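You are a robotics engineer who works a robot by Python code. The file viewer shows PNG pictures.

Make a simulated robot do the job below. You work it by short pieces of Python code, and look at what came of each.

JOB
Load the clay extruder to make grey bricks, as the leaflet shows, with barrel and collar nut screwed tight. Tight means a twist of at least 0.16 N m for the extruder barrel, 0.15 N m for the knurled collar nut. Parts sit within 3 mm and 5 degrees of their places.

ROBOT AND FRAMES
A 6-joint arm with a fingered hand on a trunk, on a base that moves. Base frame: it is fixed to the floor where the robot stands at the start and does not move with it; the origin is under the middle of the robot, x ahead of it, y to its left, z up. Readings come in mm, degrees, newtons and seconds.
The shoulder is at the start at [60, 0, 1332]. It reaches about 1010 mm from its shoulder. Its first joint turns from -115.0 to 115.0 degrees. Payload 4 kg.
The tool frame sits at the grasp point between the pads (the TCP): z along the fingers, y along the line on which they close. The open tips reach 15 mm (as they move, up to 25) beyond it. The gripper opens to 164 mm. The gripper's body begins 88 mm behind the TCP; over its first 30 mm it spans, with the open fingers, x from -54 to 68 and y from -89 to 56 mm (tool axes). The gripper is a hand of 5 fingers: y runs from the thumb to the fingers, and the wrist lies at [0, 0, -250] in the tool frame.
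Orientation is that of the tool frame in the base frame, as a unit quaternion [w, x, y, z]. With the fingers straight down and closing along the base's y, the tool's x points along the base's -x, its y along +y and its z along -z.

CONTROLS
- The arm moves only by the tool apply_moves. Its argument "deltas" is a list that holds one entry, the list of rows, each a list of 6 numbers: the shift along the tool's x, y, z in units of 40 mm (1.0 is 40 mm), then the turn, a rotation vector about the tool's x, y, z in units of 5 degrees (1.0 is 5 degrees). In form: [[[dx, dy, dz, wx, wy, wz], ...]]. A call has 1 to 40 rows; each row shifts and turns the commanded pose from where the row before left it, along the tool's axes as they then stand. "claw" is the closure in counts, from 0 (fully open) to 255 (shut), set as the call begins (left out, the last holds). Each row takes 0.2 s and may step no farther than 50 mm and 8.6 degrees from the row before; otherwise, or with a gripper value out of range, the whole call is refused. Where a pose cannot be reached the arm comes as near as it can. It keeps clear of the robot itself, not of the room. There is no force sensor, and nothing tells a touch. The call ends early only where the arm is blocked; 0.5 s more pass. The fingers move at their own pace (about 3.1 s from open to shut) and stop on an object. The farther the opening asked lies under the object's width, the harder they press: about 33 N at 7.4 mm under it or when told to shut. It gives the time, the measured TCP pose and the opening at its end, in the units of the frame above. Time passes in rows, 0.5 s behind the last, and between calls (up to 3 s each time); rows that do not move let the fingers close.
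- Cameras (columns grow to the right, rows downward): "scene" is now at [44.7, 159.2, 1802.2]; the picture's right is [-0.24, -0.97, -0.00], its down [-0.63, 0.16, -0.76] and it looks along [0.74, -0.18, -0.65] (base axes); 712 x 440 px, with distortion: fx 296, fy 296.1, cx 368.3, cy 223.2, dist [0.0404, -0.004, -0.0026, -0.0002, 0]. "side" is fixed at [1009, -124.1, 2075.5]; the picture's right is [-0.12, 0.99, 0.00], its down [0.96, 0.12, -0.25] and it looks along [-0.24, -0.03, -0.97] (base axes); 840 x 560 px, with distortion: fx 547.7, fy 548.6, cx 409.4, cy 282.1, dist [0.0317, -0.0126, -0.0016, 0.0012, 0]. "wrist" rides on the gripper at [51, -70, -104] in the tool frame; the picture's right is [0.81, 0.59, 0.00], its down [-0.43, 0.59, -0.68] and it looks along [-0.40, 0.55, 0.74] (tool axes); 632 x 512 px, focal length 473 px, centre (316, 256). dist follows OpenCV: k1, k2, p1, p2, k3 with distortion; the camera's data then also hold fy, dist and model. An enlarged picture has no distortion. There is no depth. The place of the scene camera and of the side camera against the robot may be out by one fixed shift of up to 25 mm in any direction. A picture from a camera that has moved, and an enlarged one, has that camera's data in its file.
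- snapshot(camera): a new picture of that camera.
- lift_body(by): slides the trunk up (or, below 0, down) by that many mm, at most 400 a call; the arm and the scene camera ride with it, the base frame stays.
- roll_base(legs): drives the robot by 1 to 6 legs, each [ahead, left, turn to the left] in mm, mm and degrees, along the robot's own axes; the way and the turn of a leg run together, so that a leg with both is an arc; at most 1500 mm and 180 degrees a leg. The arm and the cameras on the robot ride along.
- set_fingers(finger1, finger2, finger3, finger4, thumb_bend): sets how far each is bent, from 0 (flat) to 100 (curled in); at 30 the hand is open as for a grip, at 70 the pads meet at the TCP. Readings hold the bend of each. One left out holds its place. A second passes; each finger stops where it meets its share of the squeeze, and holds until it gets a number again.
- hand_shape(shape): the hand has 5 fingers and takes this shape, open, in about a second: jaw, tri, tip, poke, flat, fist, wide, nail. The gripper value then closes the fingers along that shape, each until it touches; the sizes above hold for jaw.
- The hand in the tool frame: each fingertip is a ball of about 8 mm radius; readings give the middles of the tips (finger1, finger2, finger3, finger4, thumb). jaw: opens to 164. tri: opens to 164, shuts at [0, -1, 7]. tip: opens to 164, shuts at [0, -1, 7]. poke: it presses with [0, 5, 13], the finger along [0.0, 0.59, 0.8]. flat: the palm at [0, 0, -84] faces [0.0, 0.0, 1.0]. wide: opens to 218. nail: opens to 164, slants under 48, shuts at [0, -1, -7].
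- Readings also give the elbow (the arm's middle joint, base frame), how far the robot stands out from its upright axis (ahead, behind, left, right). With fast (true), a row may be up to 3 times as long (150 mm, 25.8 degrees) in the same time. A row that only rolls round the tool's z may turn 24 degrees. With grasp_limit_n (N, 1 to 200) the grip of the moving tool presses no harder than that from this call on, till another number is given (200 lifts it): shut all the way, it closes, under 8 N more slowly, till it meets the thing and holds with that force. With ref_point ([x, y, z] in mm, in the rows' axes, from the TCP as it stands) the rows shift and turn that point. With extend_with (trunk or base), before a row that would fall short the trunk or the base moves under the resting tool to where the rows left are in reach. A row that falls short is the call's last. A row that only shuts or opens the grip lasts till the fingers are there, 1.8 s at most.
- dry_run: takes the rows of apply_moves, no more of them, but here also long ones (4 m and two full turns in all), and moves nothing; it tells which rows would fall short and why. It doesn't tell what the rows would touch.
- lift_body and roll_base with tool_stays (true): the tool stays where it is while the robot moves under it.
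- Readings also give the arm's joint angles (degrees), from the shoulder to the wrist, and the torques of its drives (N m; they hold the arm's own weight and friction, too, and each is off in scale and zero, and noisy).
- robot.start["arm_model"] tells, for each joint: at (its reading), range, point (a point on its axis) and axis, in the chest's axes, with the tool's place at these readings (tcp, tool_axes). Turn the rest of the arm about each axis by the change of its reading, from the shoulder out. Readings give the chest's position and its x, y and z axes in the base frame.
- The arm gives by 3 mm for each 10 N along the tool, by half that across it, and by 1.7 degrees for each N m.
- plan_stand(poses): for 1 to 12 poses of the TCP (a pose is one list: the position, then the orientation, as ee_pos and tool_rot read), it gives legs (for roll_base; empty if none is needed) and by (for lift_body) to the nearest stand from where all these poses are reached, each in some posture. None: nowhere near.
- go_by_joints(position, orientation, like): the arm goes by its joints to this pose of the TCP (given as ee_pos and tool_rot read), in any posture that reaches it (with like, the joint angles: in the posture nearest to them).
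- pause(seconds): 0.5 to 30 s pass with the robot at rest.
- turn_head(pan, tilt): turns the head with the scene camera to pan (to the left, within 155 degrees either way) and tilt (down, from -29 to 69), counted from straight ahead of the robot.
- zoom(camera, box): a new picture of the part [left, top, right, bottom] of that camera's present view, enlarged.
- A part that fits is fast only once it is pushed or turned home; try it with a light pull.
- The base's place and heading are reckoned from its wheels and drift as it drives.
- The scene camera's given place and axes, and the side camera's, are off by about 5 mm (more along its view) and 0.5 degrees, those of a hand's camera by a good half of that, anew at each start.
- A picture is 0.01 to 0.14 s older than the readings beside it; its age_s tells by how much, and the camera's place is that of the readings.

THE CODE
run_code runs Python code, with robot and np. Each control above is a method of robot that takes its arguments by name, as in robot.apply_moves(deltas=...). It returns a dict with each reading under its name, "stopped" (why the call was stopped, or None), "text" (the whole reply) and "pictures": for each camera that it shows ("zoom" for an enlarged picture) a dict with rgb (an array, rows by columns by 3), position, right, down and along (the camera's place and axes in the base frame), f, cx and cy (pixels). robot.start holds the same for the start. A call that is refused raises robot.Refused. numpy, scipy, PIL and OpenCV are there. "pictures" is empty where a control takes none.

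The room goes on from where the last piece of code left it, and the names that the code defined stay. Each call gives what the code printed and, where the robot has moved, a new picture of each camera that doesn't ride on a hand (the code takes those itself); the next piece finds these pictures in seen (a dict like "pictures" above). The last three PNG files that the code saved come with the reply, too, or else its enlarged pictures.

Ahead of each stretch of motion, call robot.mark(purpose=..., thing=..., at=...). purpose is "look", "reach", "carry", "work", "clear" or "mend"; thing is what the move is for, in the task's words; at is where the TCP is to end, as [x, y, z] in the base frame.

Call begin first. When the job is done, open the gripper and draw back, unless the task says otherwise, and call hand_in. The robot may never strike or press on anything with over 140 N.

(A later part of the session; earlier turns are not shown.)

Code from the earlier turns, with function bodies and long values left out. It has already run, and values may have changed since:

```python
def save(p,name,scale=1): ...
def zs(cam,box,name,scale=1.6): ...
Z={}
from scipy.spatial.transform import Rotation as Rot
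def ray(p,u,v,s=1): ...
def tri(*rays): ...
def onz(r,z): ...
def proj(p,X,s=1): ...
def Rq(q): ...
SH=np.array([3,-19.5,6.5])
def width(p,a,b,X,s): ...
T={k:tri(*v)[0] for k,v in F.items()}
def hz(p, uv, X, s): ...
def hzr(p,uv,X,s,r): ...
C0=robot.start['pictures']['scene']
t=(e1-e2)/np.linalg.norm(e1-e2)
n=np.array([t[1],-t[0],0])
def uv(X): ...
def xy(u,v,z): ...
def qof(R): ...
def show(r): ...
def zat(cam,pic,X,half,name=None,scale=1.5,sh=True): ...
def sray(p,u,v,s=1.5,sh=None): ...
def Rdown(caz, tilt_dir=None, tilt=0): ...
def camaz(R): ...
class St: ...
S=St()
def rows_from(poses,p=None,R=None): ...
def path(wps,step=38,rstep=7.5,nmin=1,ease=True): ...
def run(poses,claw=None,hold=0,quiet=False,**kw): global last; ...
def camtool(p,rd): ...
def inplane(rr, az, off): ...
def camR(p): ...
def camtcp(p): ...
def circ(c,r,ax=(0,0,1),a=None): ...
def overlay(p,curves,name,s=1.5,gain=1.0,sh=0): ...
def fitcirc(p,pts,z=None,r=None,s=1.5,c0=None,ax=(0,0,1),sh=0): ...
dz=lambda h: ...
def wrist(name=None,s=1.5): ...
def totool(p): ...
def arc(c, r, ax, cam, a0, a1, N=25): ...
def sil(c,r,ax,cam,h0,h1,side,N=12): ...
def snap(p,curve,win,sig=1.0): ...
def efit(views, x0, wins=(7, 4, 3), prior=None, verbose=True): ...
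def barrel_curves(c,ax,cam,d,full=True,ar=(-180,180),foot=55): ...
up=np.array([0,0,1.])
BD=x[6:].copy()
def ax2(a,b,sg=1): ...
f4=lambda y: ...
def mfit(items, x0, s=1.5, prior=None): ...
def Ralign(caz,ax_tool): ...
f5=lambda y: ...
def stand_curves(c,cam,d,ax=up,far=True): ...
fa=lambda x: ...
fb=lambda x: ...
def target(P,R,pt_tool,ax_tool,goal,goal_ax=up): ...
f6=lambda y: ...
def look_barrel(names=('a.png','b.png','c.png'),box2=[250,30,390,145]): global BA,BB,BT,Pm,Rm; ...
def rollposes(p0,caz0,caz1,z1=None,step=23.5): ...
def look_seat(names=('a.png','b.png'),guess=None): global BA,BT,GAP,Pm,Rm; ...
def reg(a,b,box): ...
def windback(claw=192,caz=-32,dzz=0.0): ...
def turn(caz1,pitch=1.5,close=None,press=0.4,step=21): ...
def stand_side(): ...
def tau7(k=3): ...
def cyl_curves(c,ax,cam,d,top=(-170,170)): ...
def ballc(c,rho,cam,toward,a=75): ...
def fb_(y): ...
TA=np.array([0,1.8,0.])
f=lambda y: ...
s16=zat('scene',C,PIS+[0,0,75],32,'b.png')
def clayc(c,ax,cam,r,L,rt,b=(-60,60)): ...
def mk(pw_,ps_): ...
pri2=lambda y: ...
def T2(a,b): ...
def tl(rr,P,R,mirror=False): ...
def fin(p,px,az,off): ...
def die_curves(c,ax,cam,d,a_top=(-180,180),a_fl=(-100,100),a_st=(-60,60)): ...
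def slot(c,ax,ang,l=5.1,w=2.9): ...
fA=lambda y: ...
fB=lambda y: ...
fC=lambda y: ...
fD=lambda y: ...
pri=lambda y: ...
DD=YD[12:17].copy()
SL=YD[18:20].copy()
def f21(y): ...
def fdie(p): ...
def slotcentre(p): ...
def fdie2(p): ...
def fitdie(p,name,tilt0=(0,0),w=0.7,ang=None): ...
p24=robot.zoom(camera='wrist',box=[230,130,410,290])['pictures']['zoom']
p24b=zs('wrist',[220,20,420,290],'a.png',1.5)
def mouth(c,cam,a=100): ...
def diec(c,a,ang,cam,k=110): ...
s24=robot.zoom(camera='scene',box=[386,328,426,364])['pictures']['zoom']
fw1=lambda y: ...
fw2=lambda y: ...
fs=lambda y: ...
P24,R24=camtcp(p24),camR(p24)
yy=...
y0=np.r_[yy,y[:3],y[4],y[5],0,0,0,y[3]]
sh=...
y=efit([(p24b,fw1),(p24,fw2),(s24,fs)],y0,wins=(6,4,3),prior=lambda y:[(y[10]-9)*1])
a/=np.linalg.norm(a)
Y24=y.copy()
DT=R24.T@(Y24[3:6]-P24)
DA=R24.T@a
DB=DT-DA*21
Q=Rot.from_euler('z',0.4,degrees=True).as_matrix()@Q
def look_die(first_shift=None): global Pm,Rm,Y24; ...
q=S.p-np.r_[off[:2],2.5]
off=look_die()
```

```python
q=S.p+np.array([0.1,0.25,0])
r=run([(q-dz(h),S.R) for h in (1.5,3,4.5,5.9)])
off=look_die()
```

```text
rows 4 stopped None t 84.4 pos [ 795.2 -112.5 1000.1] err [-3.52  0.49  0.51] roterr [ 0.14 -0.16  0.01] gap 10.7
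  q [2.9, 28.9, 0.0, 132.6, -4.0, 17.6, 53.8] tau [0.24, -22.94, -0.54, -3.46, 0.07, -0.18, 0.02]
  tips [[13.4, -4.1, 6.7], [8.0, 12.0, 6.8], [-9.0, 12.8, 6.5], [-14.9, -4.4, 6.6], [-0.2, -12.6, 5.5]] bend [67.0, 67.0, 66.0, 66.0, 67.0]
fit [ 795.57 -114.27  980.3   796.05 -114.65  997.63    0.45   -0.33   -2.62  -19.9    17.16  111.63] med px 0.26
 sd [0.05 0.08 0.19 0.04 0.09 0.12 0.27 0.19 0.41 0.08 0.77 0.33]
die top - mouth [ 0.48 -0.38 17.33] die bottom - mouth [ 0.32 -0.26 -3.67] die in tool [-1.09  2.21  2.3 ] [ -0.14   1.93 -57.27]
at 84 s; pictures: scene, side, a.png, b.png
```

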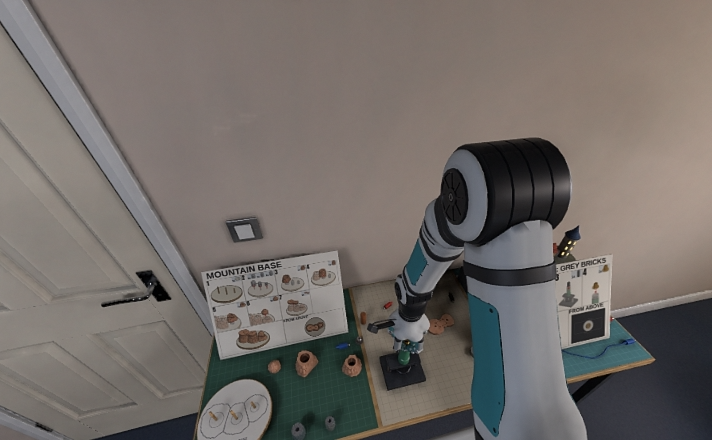

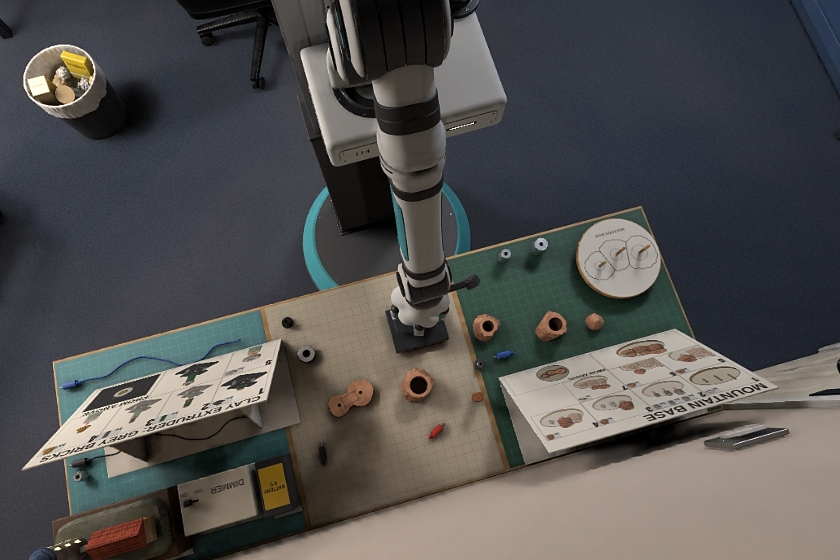

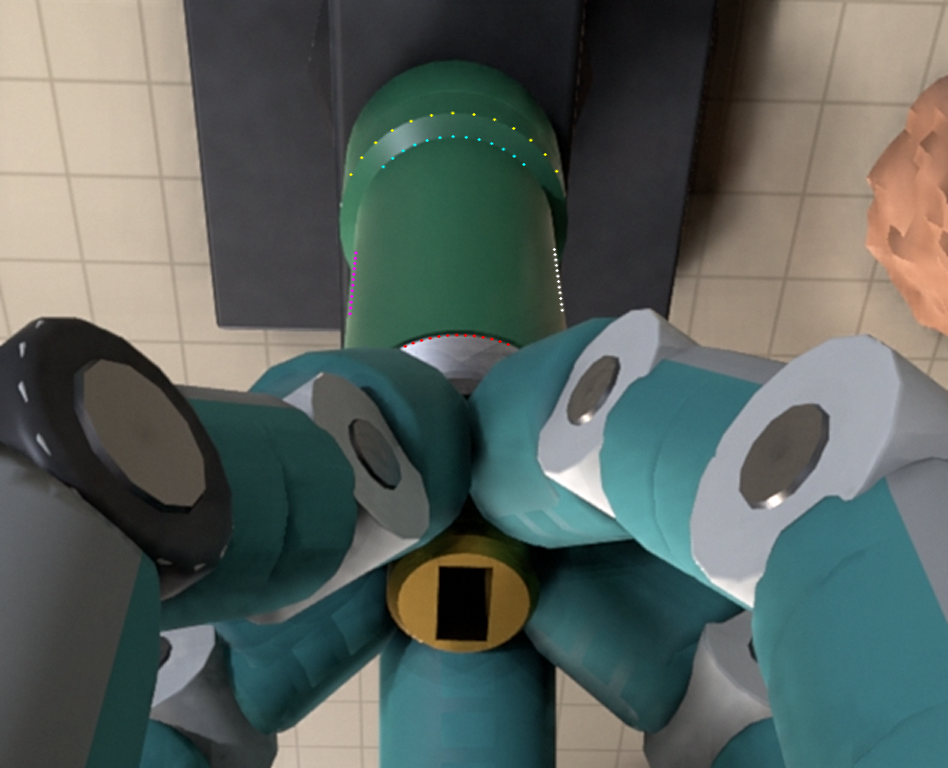

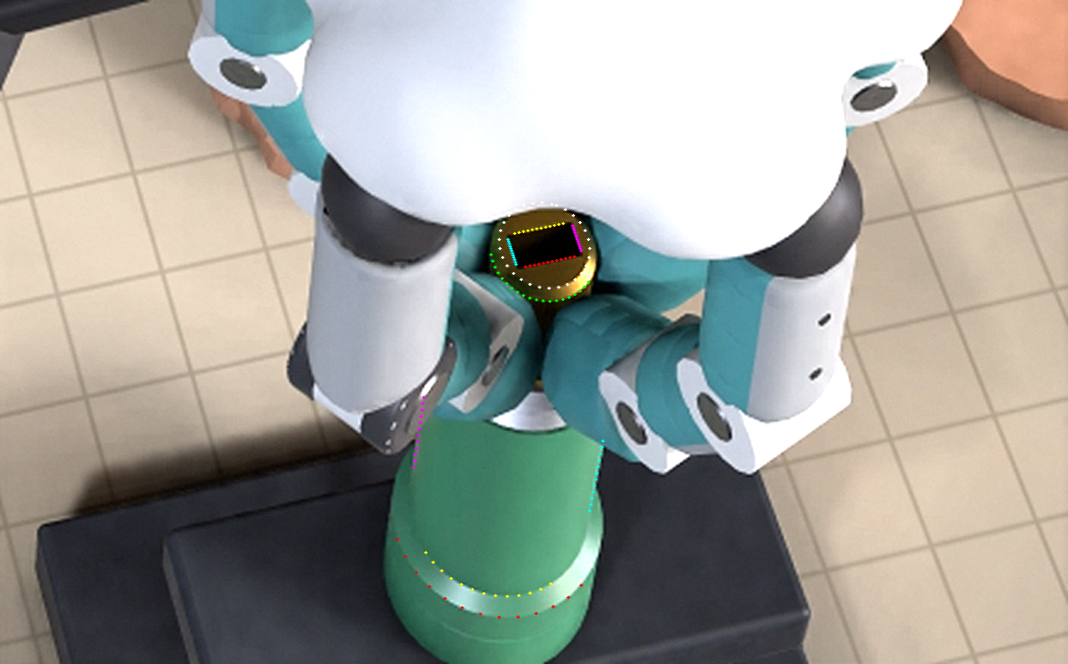

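```python
q=S.p+np.array([-0.3,0.2,0])
r=run([(q-dz(h),S.R) for h in (0.9,1.8)])
off=look_die()
```

```text
rows 2 stopped None t 85.0 pos [ 795.7 -112.   999.9] err [-2.72  0.79  2.11] roterr [ 0.1  -0.32 -0.24] gap 10.7
  q [2.7, 29.0, 0.0, 132.6, -4.2, 17.5, 54.2] tau [-0.3, -19.55, -0.27, -2.79, 0.11, -0.23, 0.02]
  tips [[13.4, -4.1, 6.7], [8.0, 12.0, 6.8], [-9.0, 12.8, 6.5], [-14.9, -4.4, 6.6], [-0.2, -12.6, 5.5]] bend [67.0, 67.0, 66.0, 66.0, 67.0]
fit [ 795.95 -112.7   980.55  796.29 -112.47  997.61    0.07   -0.03   -3.12  -21.49   16.94  111.57] med px 0.28
 sd [0.06 0.08 0.18 0.04 0.09 0.12 0.28 0.2  0.34 0.08 0.63 0.34]
die top - mouth [ 0.35  0.23 17.06] die bottom - mouth [ 0.32  0.24 -3.94] die in tool [-1.19  2.34  2.4 ] [ -0.05   1.6  -57.28]
at 85 s; pictures: scene, side, a.png, b.png
```

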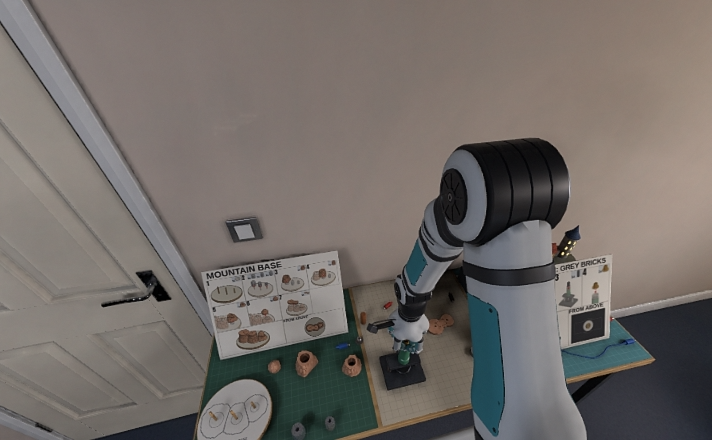

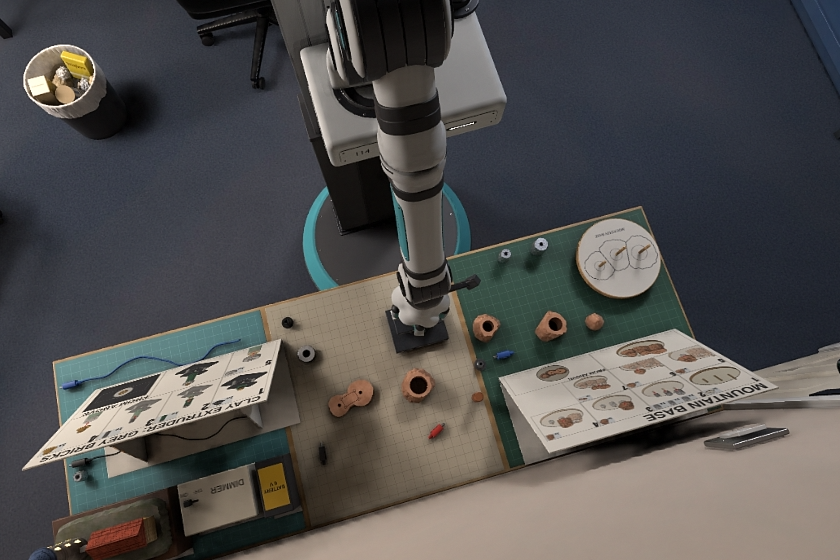

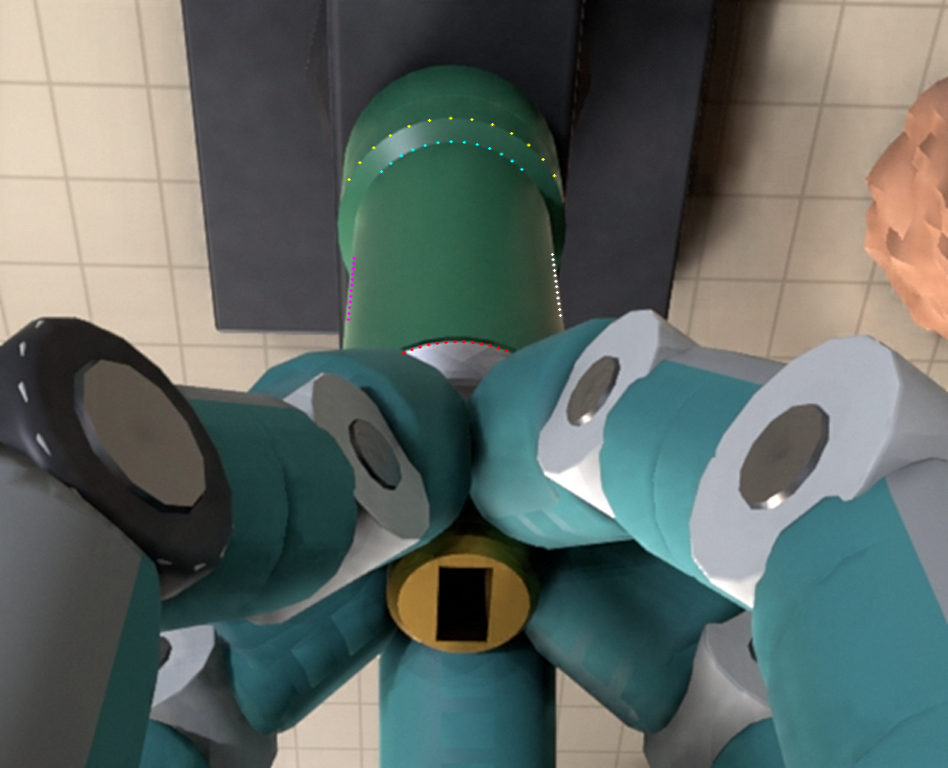

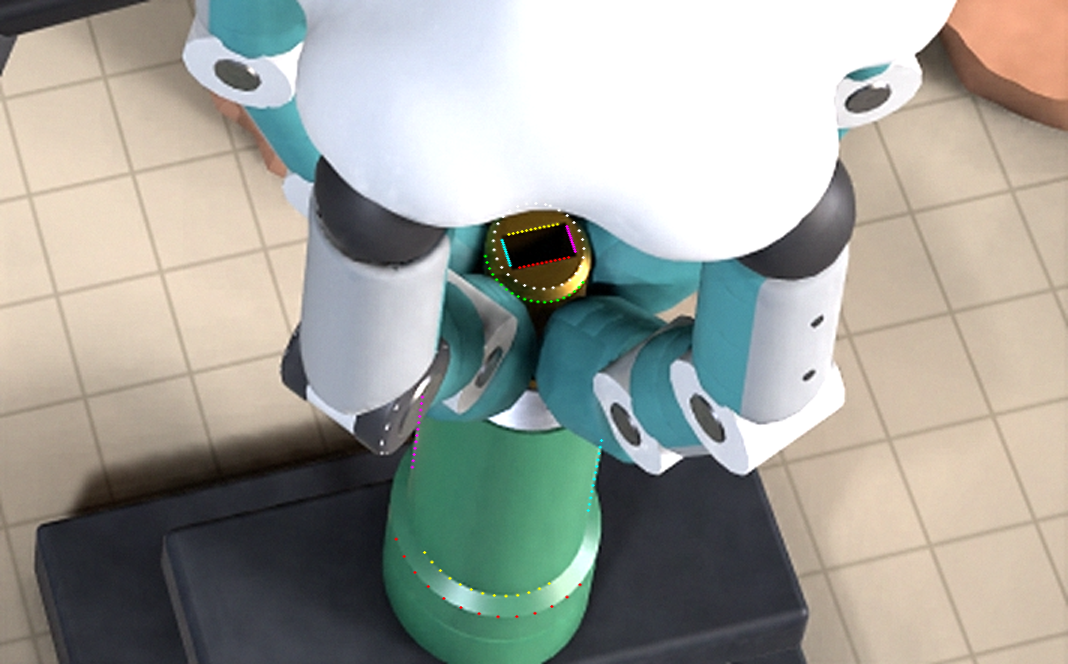

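```python
p0=S.p.copy(); R0_=S.R.copy()
robot.mark(purpose='clear',thing='brass die',at=[float(v) for v in p0+dz(35)])
r=run([(p0+dz(1.2),R0_),(p0+dz(1.5),R0_),(p0+dz(2),R0_),(p0+dz(12),R0_),(p0+dz(32),R0_)],claw=165)
p25=zs('wrist',[230,70,410,250],'a.png',1.5)
s25=robot.zoom(camera='scene',box=[386,328,426,364])['pictures']['zoom']; save(s25,'b.png',1.5)
d25=zs('side',[240,325,340,440],'c.png',1.5)
```

```text
rows 5 stopped None t 86.6 pos [ 792.  -112.7 1029.9] err [-6.42  0.09  0.11] roterr [ 0.04 -0.22 -0.14] gap 57.6
  q [2.7, 23.5, 0.0, 133.8, -3.2, 21.8, 53.2] tau [0.51, -20.84, -0.35, -3.88, 0.08, 0.0, -0.05]
  tips [[35.2, -11.5, 5.8], [21.7, 30.4, 6.0], [-22.0, 30.6, 7.3], [-34.9, -10.6, 5.7], [-0.1, -37.3, 6.5]] bend [56.0, 56.0, 56.0, 56.0, 56.0]
at 87 s; pictures: scene, side, a.png, b.png, c.png
```

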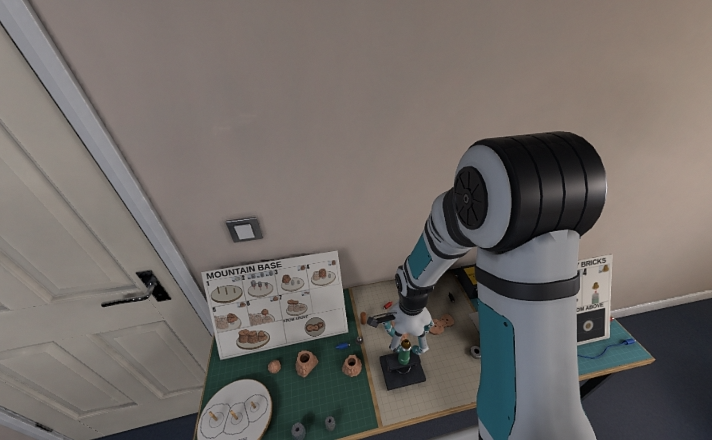

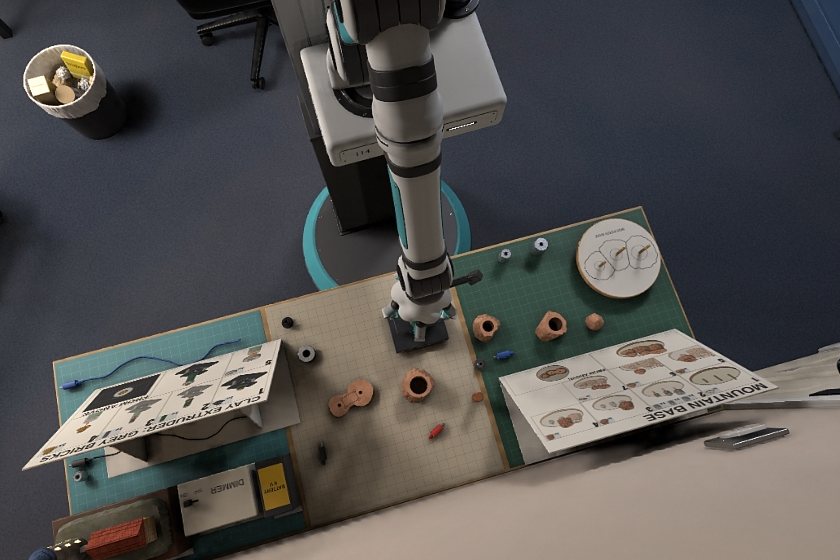

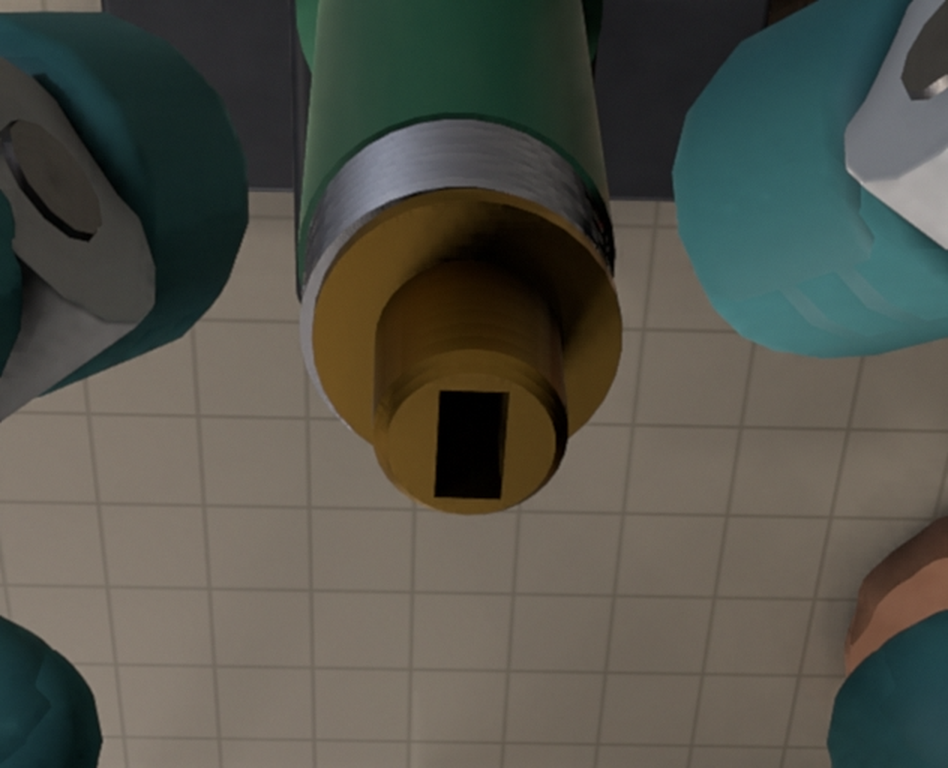

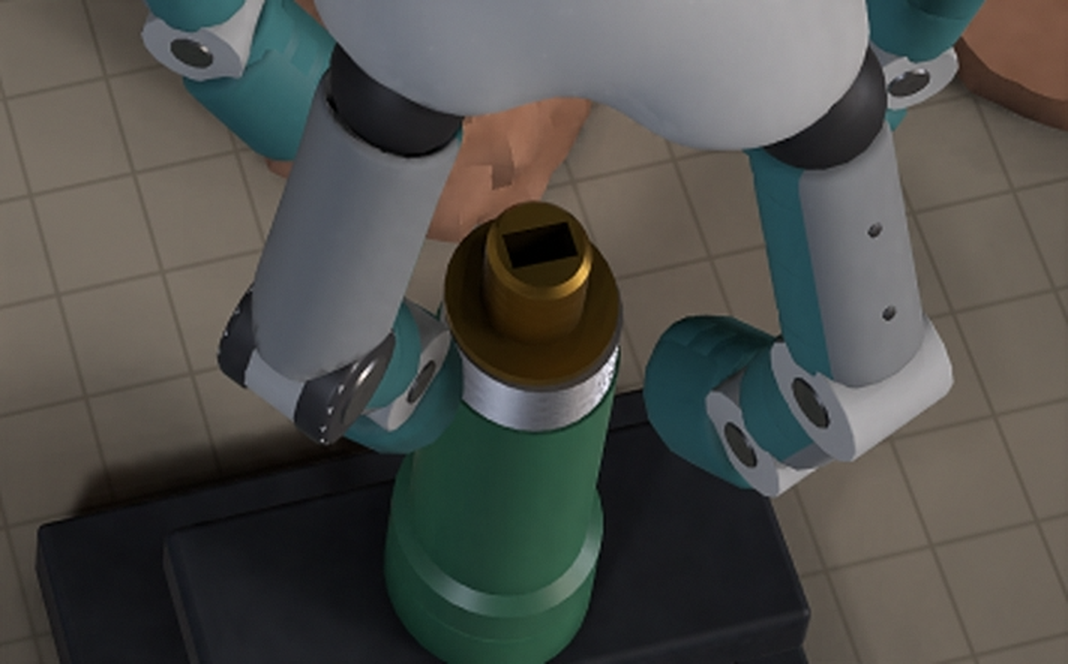

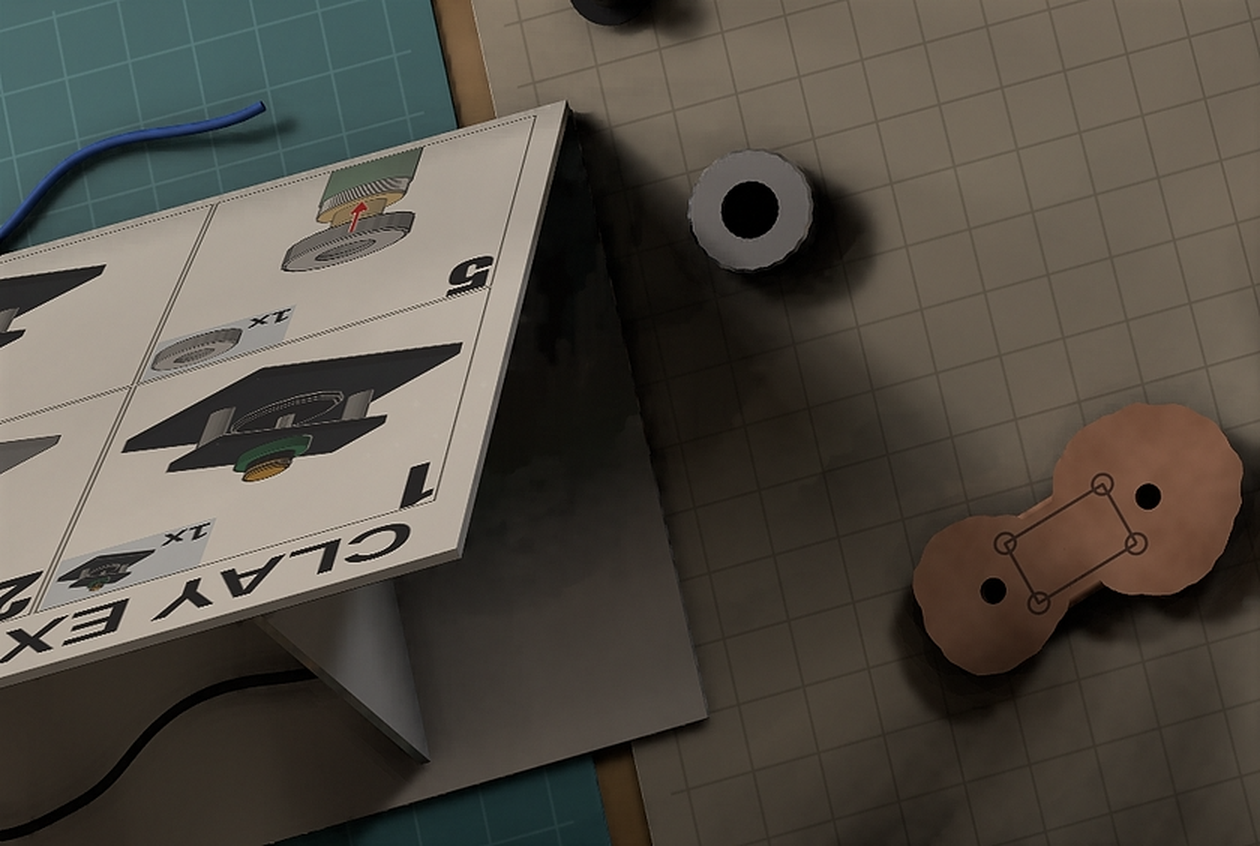

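```python
A=onz(sray(d25,573,108),823); B_=onz(sray(d25,707,717),823); N0=onz(sray(d25,750,209),835.7)
print(uv(A),uv(B_),uv(N0))
dd=B_-A; nn=np.array([dd[1],-dd[0],0]); o,d=sray(d25,457,548); Tp=o+d*((A-o)@nn)/(d@nn); print('top front corner',uv(Tp))
o,d=sray(d25,462,558); Tb=o+d*((A-o)@nn)/(d@nn); print('top back corner',uv(Tb))
o,d=sray(d25,566,101); Tf=o+d*((A-o)@nn)/(d@nn); print('bottom front corner',uv(Tf))
print(proj(C0,Tp+SH),proj(Z['w1'],np.array([Tf,Tf+(Tp-Tf)*.3,Tf+(Tp-Tf)*.6])+np.array([1.1,-1.3,0]),1.5))
# hand model (capsules) against the slab
def handpts(rt):
    k=(rt-18)/(27.5-18); j2=33+10.5*k; kn=min(48.4+8.6*k,57+(rt-27.5)*.45) if rt>27.5 else 48.4+8.6*k
    j2=43.5+(rt-27.5)*.8 if rt>27.5 else j2
    out=[]
    for az in(-90,-18,54,126,198):
        e=np.array([np.cos(np.radians(az)),np.sin(np.radians(az)),0]); th=az==-90
        ch=[(rt,7,9),(j2,-12 if th else -4,10),(kn+(3 if th else 0),-39 if th else -35,15 if th else 12.5),(46,-80,10)]
        for (r0,z0,a0),(r1,z1,a1) in zip(ch[:-1],ch[1:]):
            for s_ in np.linspace(0,1,8): out.append([*(e*(r0+(r1-r0)*s_)+[0,0,z0+(z1-z0)*s_]),a0+(a1-a0)*s_])
    for az in range(0,360,6):
        for z in(-88,-100,-115,-135): out.append([57*np.cos(np.radians(az)),57*np.sin(np.radians(az)),z,0])
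        for z in(-160,-200,-250): out.append([55*np.cos(np.radians(az)),55*np.sin(np.radians(az)),z,0])
    out.append([51,-70,-112,25])
    return np.array(out)
e1=(Tp-Tf)/np.linalg.norm(Tp-Tf); e2=nn/np.linalg.norm(nn); e2*=np.sign(-e2@t); e3=np.cross(e1,e2); e3*=np.sign(e3@n); Ln=np.linalg.norm(Tp-Tf)
def clear(P,R,rt):
    h=handpts(rt); X=P+h[:,:3]@R.T-Tf; a,b,c=X@e1,X@e2,X@e3
    d=np.sqrt(np.maximum(0,np.maximum(-a,a-Ln))**2+np.maximum(0,-b)**2+np.maximum(0,np.maximum(-c,c-5))**2)-h[:,3]
    nf=120; return round(d[:nf].min(),1),round(d[nf:].min(),1)
for caz in (68,76,84,140,148,156,-140,-148):
    print(caz,[(off,tilt,clear(N0+t*off+dz(1.5),Rdown(caz,t,tilt),rt)) for off,tilt,rt in[(0,0,33),(10,0,38),(12,0,40),(8,3,36.5)]])
```

```text
[ 640.34 -712.07  823.  ] [ 829.88 -711.66  823.  ] [ 687.4  -664.15  835.7 ]
top front corner [ 788.81 -711.75 1085.35]
top back corner [ 791.12 -711.74 1082.49]
bottom front corner [ 639.4  -712.07  831.7 ]
[436.58 188.79] [[448.99  30.84]
 [367.44 142.73]
 [264.24 284.32]]
68 [(0, 0, (np.float64(-1.1), np.float64(0.0))), (10, 0, (np.float64(6.7), np.float64(1.6))), (12, 0, (np.float64(8.1), np.float64(3.6))), (8, 3, (np.float64(6.8), np.float64(4.3)))]
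76 [(0, 0, (np.float64(-7.5), np.float64(0.0))), (10, 0, (np.float64(-0.4), np.float64(1.6))), (12, 0, (np.float64(0.9), np.float64(3.3))), (8, 3, (np.float64(0.1), np.float64(4.6)))]
84 [(0, 0, (np.float64(-11.8), np.float64(0.0))), (10, 0, (np.float64(-7.1), np.float64(1.3))), (12, 0, (np.float64(-5.9), np.float64(3.3))), (8, 3, (np.float64(-6.4), np.float64(4.1)))]
140 [(0, 0, (np.float64(-1.1), np.float64(0.0))), (10, 0, (np.float64(6.7), np.float64(1.6))), (12, 0, (np.float64(8.1), np.float64(3.6))), (8, 3, (np.float64(6.8), np.float64(4.3)))]
148 [(0, 0, (np.float64(-7.5), np.float64(0.0))), (10, 0, (np.float64(-0.4), np.float64(1.6))), (12, 0, (np.float64(0.9), np.float64(3.3))), (8, 3, (np.float64(0.1), np.float64(4.6)))]
156 [(0, 0, (np.float64(-11.8), np.float64(0.0))), (10, 0, (np.float64(-7.1), np.float64(1.3))), (12, 0, (np.float64(-5.9), np.float64(3.3))), (8, 3, (np.float64(-6.4), np.float64(4.1)))]
-140 [(0, 0, (np.float64(-8.1), np.float64(0.0))), (10, 0, (np.float64(-1.5), np.float64(1.6))), (12, 0, (np.float64(-0.3), np.float64(3.3))), (8, 3, (np.float64(-0.7), np.float64(4.6)))]
-148 [(0, 0, (np.float64(-1.2), np.float64(0.0))), (10, 0, (np.float64(6.1), np.float64(1.6))), (12, 0, (np.float64(7.5), np.float64(3.6))), (8, 3, (np.float64(6.6), np.float64(4.3)))]
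at 87 s; pictures: none, as the robot has not moved
```

```python
for caz in (-148,-152,-156,-160):
    print(caz,[(off,tilt,tuple(map(float,clear(N0+t*off+dz(1.5),Rdown(caz,t,tilt),rt)))) for off,tilt,rt in[(8,3,37),(10,2,38.5),(10,3,38.5),(13,0,41)]])
Rn=Rdown(-153,t,3)
for off,h in [(9,0),(9,10),(9,20),(12,25),(16,35),(22,50),(30,70),(40,100)]:
    print(off,h,tuple(map(float,clear(N0+t*off+dz(1.5+h),Rn,37.5))),tuple(map(float,clear(N0+t*off+dz(1.5+h),Rn,27))))
```

```text
-148 [(8, 3, (6.5, 4.3)), (10, 2, (7.3, 4.7)), (10, 3, (7.9, 6.3)), (13, 0, (8.2, 4.6))]
-152 [(8, 3, (9.2, 4.6)), (10, 2, (9.9, 4.7)), (10, 3, (10.8, 6.3)), (13, 0, (10.6, 4.3))]
-156 [(8, 3, (6.6, 4.1)), (10, 2, (7.3, 4.4)), (10, 3, (8.2, 6.1)), (13, 0, (8.0, 4.3))]
-160 [(8, 3, (4.1, 4.3)), (10, 2, (4.8, 4.7)), (10, 3, (5.5, 6.3)), (13, 0, (5.7, 4.6))]
9 0 (9.3, 5.5) (9.7, 5.5)
9 10 (6.4, 6.5) (7.2, 6.5)
9 20 (3.4, 7.7) (4.7, 7.7)
12 25 (4.4, 11.6) (6.0, 11.6)
16 35 (4.7, 17.0) (7.0, 17.0)
22 50 (5.2, 25.9) (8.5, 25.9)
30 70 (10.4, 37.7) (15.0, 37.7)
40 100 (22.2, 54.5) (27.0, 54.5)
at 87 s; pictures: none, as the robot has not moved
```

```python
NUT=np.array([890.7,-351.4,835.0]); CO=np.array([-3.5,0.3,0])
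Rn=Rdown(-152,t,2.5)
Hn=NUT-CO+t*32+dz(58)
robot.mark(purpose='reach',thing='knurled collar nut',at=[887,-342,838])
wps=[(xy(692,-480,1025),Rdown(150)),(Hn+t*28+dz(55),Rdown(200,t,2.5)),(Hn,Rn)]
poses=path(wps,step=36,rstep=8)
for q,Q in poses: print(uv(q),round(camaz(Q)),clear(q+CO,Q,38.5))
r=run(poses,claw=161)
w26=wrist('a.png')
p26=zat('wrist',w26,NUT,100,'b.png')
```

```text
[ 694.86 -415.42 1029.72] 118 (np.float64(234.3), np.float64(260.1))
[ 693.91 -430.46 1029.17] 126 (np.float64(219.2), np.float64(245.7))
[ 693.14 -446.23 1028.16] 134 (np.float64(204.5), np.float64(230.6))
[ 692.51 -462.72 1026.74] 142 (np.float64(190.2), np.float64(214.7))
[ 692.   -479.93 1025.01] 150 (np.float64(176.4), np.float64(198.3))
[ 691.74 -498.49 1021.09] 158 (np.float64(162.5), np.float64(181.2))
[ 691.8  -518.56 1013.35] 166 (np.float64(147.9), np.float64(162.0))
[ 692.07 -539.44 1002.29] 174 (np.float64(122.2), np.float64(141.5))
[ 692.44 -560.41  988.4 ] -178 (np.float64(96.1), np.float64(120.2))
[ 692.79 -580.79  972.17] -170 (np.float64(71.0), np.float64(99.1))
[ 693.02 -599.86  954.09] -163 (np.float64(47.9), np.float64(78.7))
[ 693.06 -617.03  930.2 ] -157 (np.float64(27.8), np.float64(57.9))
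[ 693.06 -628.15  905.77] -154 (np.float64(17.1), np.float64(42.2))
[ 693.05 -633.56  893.  ] -152 (np.float64(14.2), np.float64(34.4))
rows 14 stopped None t 90.3 pos [ 880.4 -321.4  894.1] err [-1.62  0.71  1.1 ] roterr [0.1  0.05 0.16] gap 59.3
  q [32.8, 50.9, 0.0, 114.2, -8.1, 13.8, -65.9] tau [0.21, -29.27, -0.49, -2.43, 0.0, -0.14, 0.01]
  tips [[35.9, -11.6, 6.1], [22.8, 31.0, 5.8], [-21.9, 30.3, 7.6], [-35.2, -10.8, 7.0], [-0.4, -37.5, 7.6]] bend [55.0, 55.0, 55.0, 56.0, 56.0]
  camtcp [ 881.43 -321.65  891.5 ] -cmd [-0.59  0.46 -1.5 ] rot [ 0.15  0.3  -0.14]
at 90 s; pictures: scene, side, a.png, b.png
```

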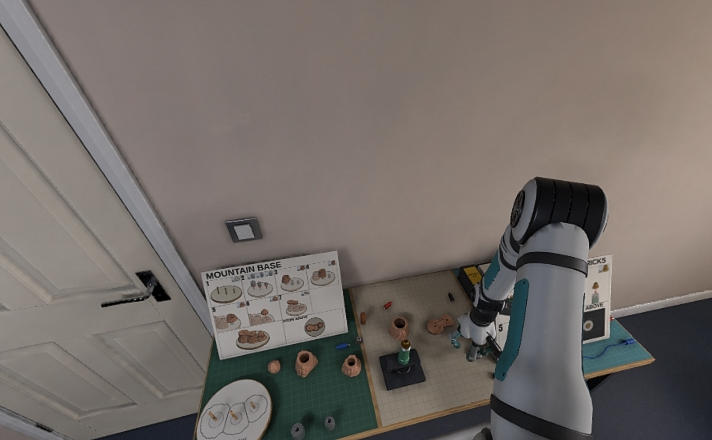

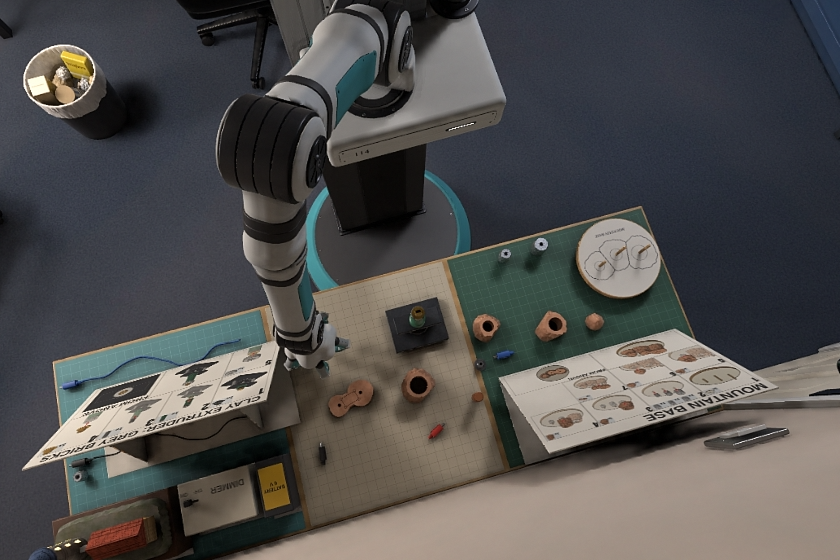

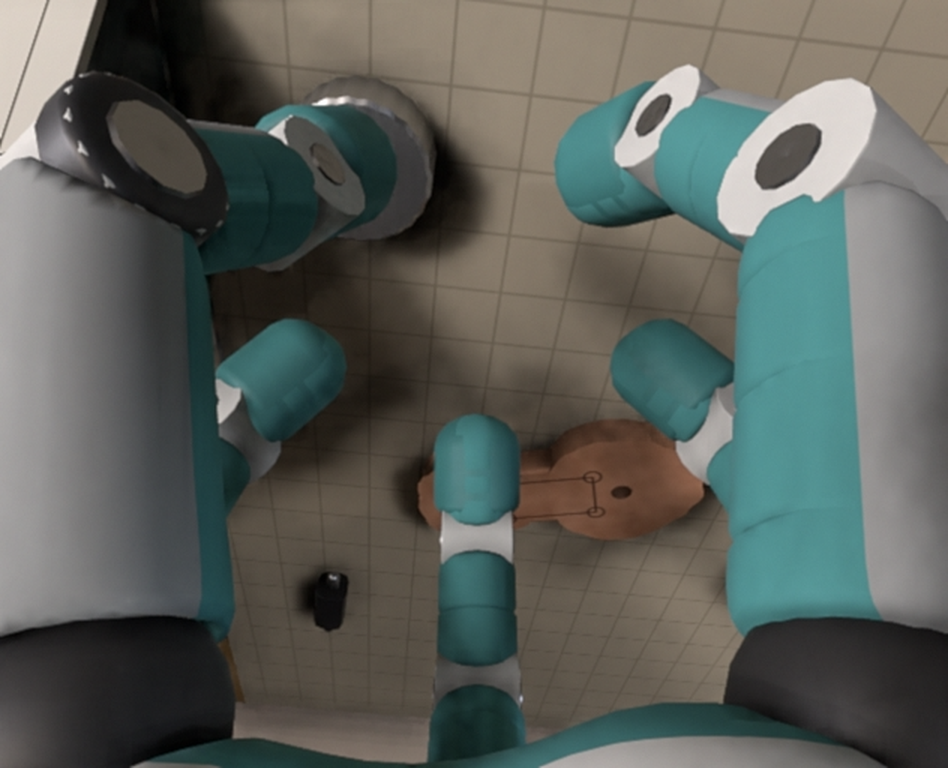

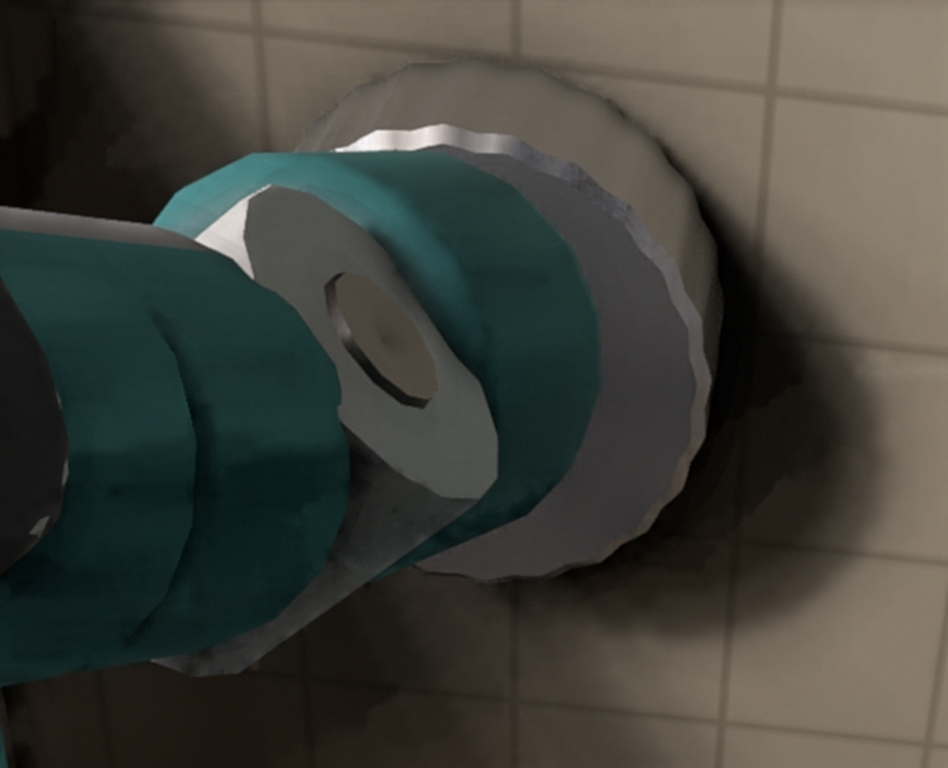

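```python
def nut_curves(c,ax,cam,d,a_top=(-180,180),a_ch=(-70,70),a_b=(-60,60)):
    ax=np.array(ax,float)/np.linalg.norm(ax); rt,ro,hc,H,rh=d
    return [arc(c,rt,ax,cam,*a_top,N=90),arc(c-ax*hc,ro,ax,cam,*a_ch,N=50),arc(c-ax*H,ro,ax,cam,*a_b,N=40),arc(c,rh,ax,cam,-80,80,N=40)]
pA,pB,pC,pD=p26,Z['w1_nut'],Z['side_nut'],Z['sc_nut']
fA=lambda y:nut_curves(y[0:3],up,pA['position'],y[12:17],a_top=(-170,-10),a_ch=(-80,15),a_b=(-60,40))[:3]
fB=lambda y:nut_curves(y[3:6],up,pB['position'],y[12:17])
fC=lambda y:nut_curves(y[6:9],up,pC['position'],y[12:17])
fD=lambda y:nut_curves(y[9:12],up,pD['position'],y[12:17])
for zt in (818,820,822):
    g=[onz(ray(w26,*q,1.5),zt) for q in [(289,39),(371,49),(457,59),(543,63),(628,74),(712,83)]]
    g2=[onz(ray(p26,*q,1.5),zt) for q in [(262,30),(519,56),(771,92),(515,700),(722,722),(733,544)]]
    print(zt,np.linalg.norm(g[0]-g[5])/5,np.linalg.norm(g2[0]-g2[2])/2,np.linalg.norm(g2[1]-g2[3])/3,np.linalg.norm(g2[2]-g2[4])/3)
y0=np.r_[NUT,NUT,T['nut_top'],T['nut_top'],18,19,1,15,8.5]
pri=lambda y:[(y[5]-835)*2,(y[8]-842)*3,(y[11]-842)*3]
y=mfit([(pA,fA,{0:[(520,158),(630,228),(695,380),(640,530),(510,579)],1:[(440,126),(580,166),(690,295)],2:[(470,60),(610,100),(700,205),(350,90)]}),
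        (pB,fB,{0:[(460,190),(262,370),(655,375),(470,563)],1:[(455,171),(330,207),(580,212)],2:[(450,110),(330,148),(580,150)],3:[(456,288),(362,372),(551,375)]}),
        (pD,fD,{0:[(360,293),(270,230),(455,245),(360,170)],1:[(360,302)],2:[(360,352),(290,325)],3:[(362,262),(321,232)]})],y0,prior=lambda y:pri(y)+list(y[6:8]-y0[6:8]))
y=efit([(pA,fA),(pB,fB),(pD,fD)],y,wins=(5,4),prior=lambda y:pri(y)+list(y[6:8]-y0[6:8]))
overlay(pA,fA(y),'a.png',gain=1.5);overlay(pB,fB(y),'b.png',gain=1.5);overlay(pD,fD(y),'c.png',gain=1.2)
YN=y.copy(); ND=y[12:17].copy(); P26,R26=camtcp(p26),camR(p26); print('nut in tool',R26.T@(y[:3]-P26),uv(y[:3]-P26))
```

```text
818 20.41203088195096 19.73532637750804 19.960114398158428 19.79887808994854
820 20.182810995573067 19.513705643341765 19.73596937403535 19.576543692531967
822 19.953591109195187 19.29208490917549 19.511824349912338 19.354209295115343
mfit [ 892.34 -351.7   831.33  890.74 -350.54  834.75  892.53 -369.64  842.    892.92 -367.33  842.05   18.08   19.03    1.66   15.69    8.69] rms 1.99
fit [ 891.9  -352.17  832.25  890.85 -350.71  835.27  892.53 -369.64  842.    892.95 -367.41  841.97   18.22   19.22    0.87   14.67    8.84] med px 0.89
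 sd [0.2  0.05 0.44 0.09 0.24 0.54 0.7  0.7  0.23 0.22 0.14 0.24 0.03 0.05 0.11 0.14 0.03]
nut in tool [-21.22 -21.08  60.48] [ -1.93 -32.2  -59.25]
at 90 s; pictures: a.png, b.png, c.png
```

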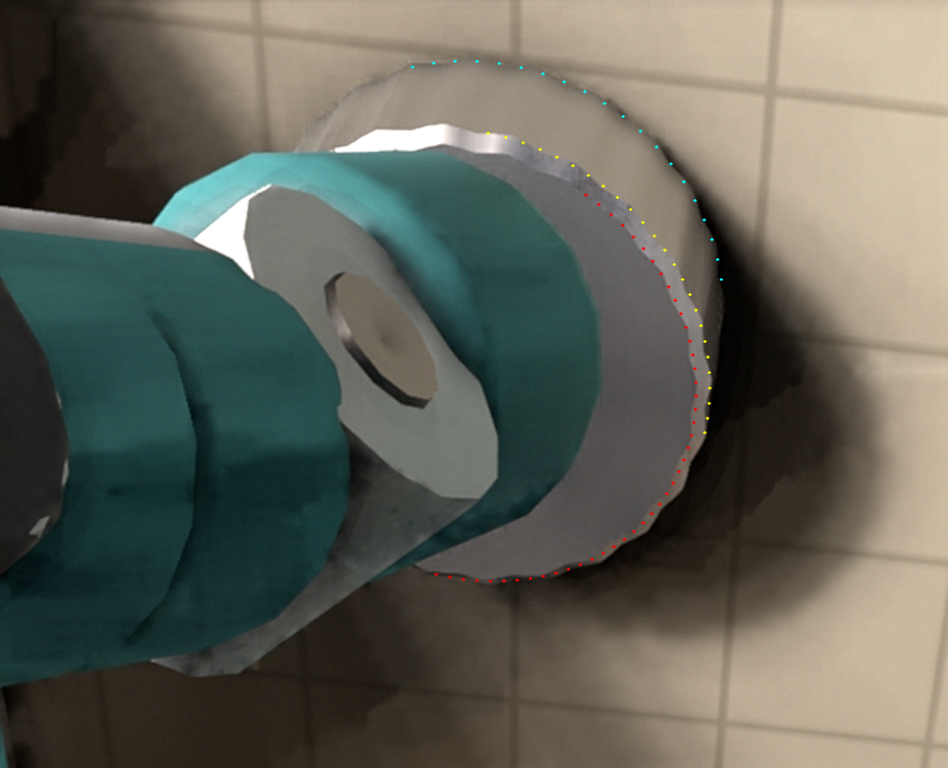

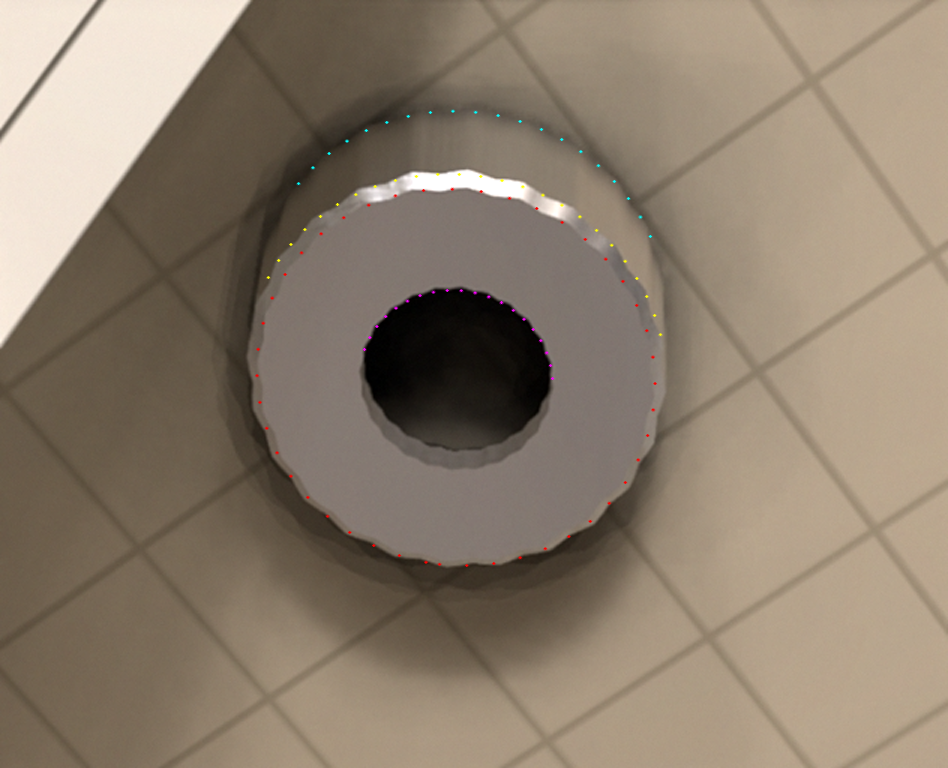

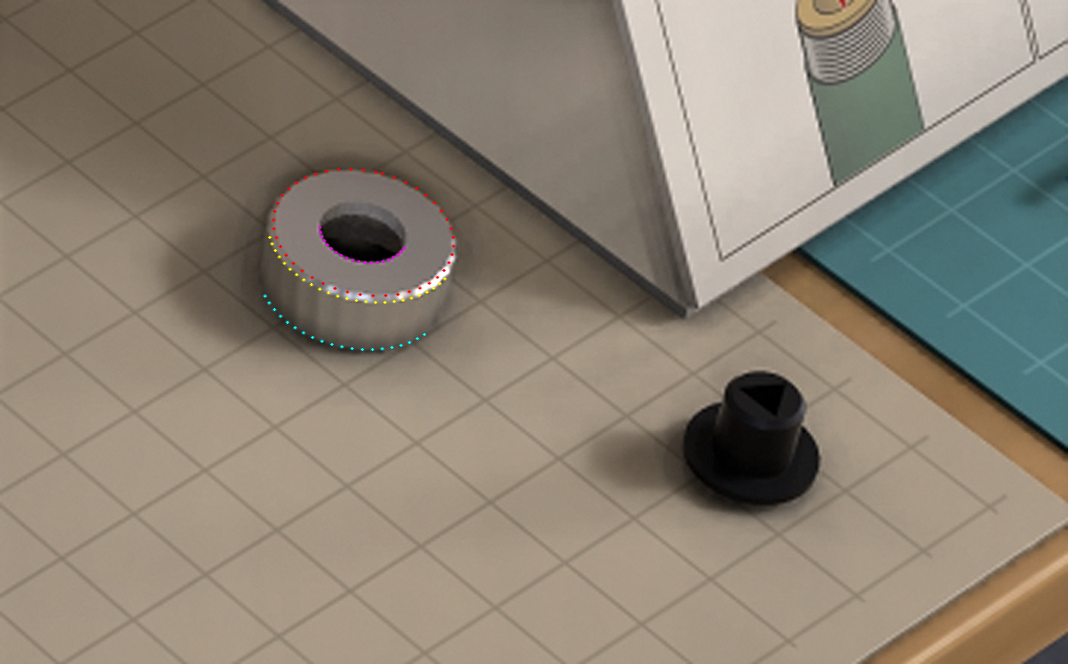

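```python
def nut_goal(c,P,R,off,h):
    Pd=c+t*off+dz(-4+h)-R@(TA+np.array([0,0,7.])); return S.p+(Pd-P)
q=nut_goal(YN[:3],P26,R26,10,15)
q1=nut_goal(YN[:3],P26,R26,19,32)
r=run(path([(q1,S.R),(q,S.R)],step=13))
w27=wrist()
p27=zs('wrist',[170,80,410,290],'a.png',1.5); P27,R27=camtcp(p27),camR(p27)
overlay(p27,nut_curves(YN[:3],up,p27['position'],ND),'a.png',gain=1.4)
d27=zs('side',[250,310,350,400],'b.png',1.5)
```

```text
rows 5 stopped None t 91.8 pos [ 885.1 -344.8  851.6] err [-2.72 -0.07 -0.2 ] roterr [0.24 0.13 0.02] gap 59.3
  q [35.7, 57.7, 0.0, 109.3, -9.1, 11.9, -67.8] tau [-0.03, -29.74, -0.27, -2.72, 0.07, -0.01, 0.03]
  tips [[35.9, -11.6, 6.1], [22.8, 31.0, 5.8], [-21.9, 30.3, 7.6], [-35.2, -10.8, 7.0], [-0.4, -37.5, 7.6]] bend [55.0, 55.0, 55.0, 56.0, 56.0]
  camtcp [ 884.62 -343.71  850.32] -cmd [-3.2   1.02 -1.48] rot [ 0.05  0.25 -0.12]
at 92 s; pictures: scene, side, a.png, b.png
```

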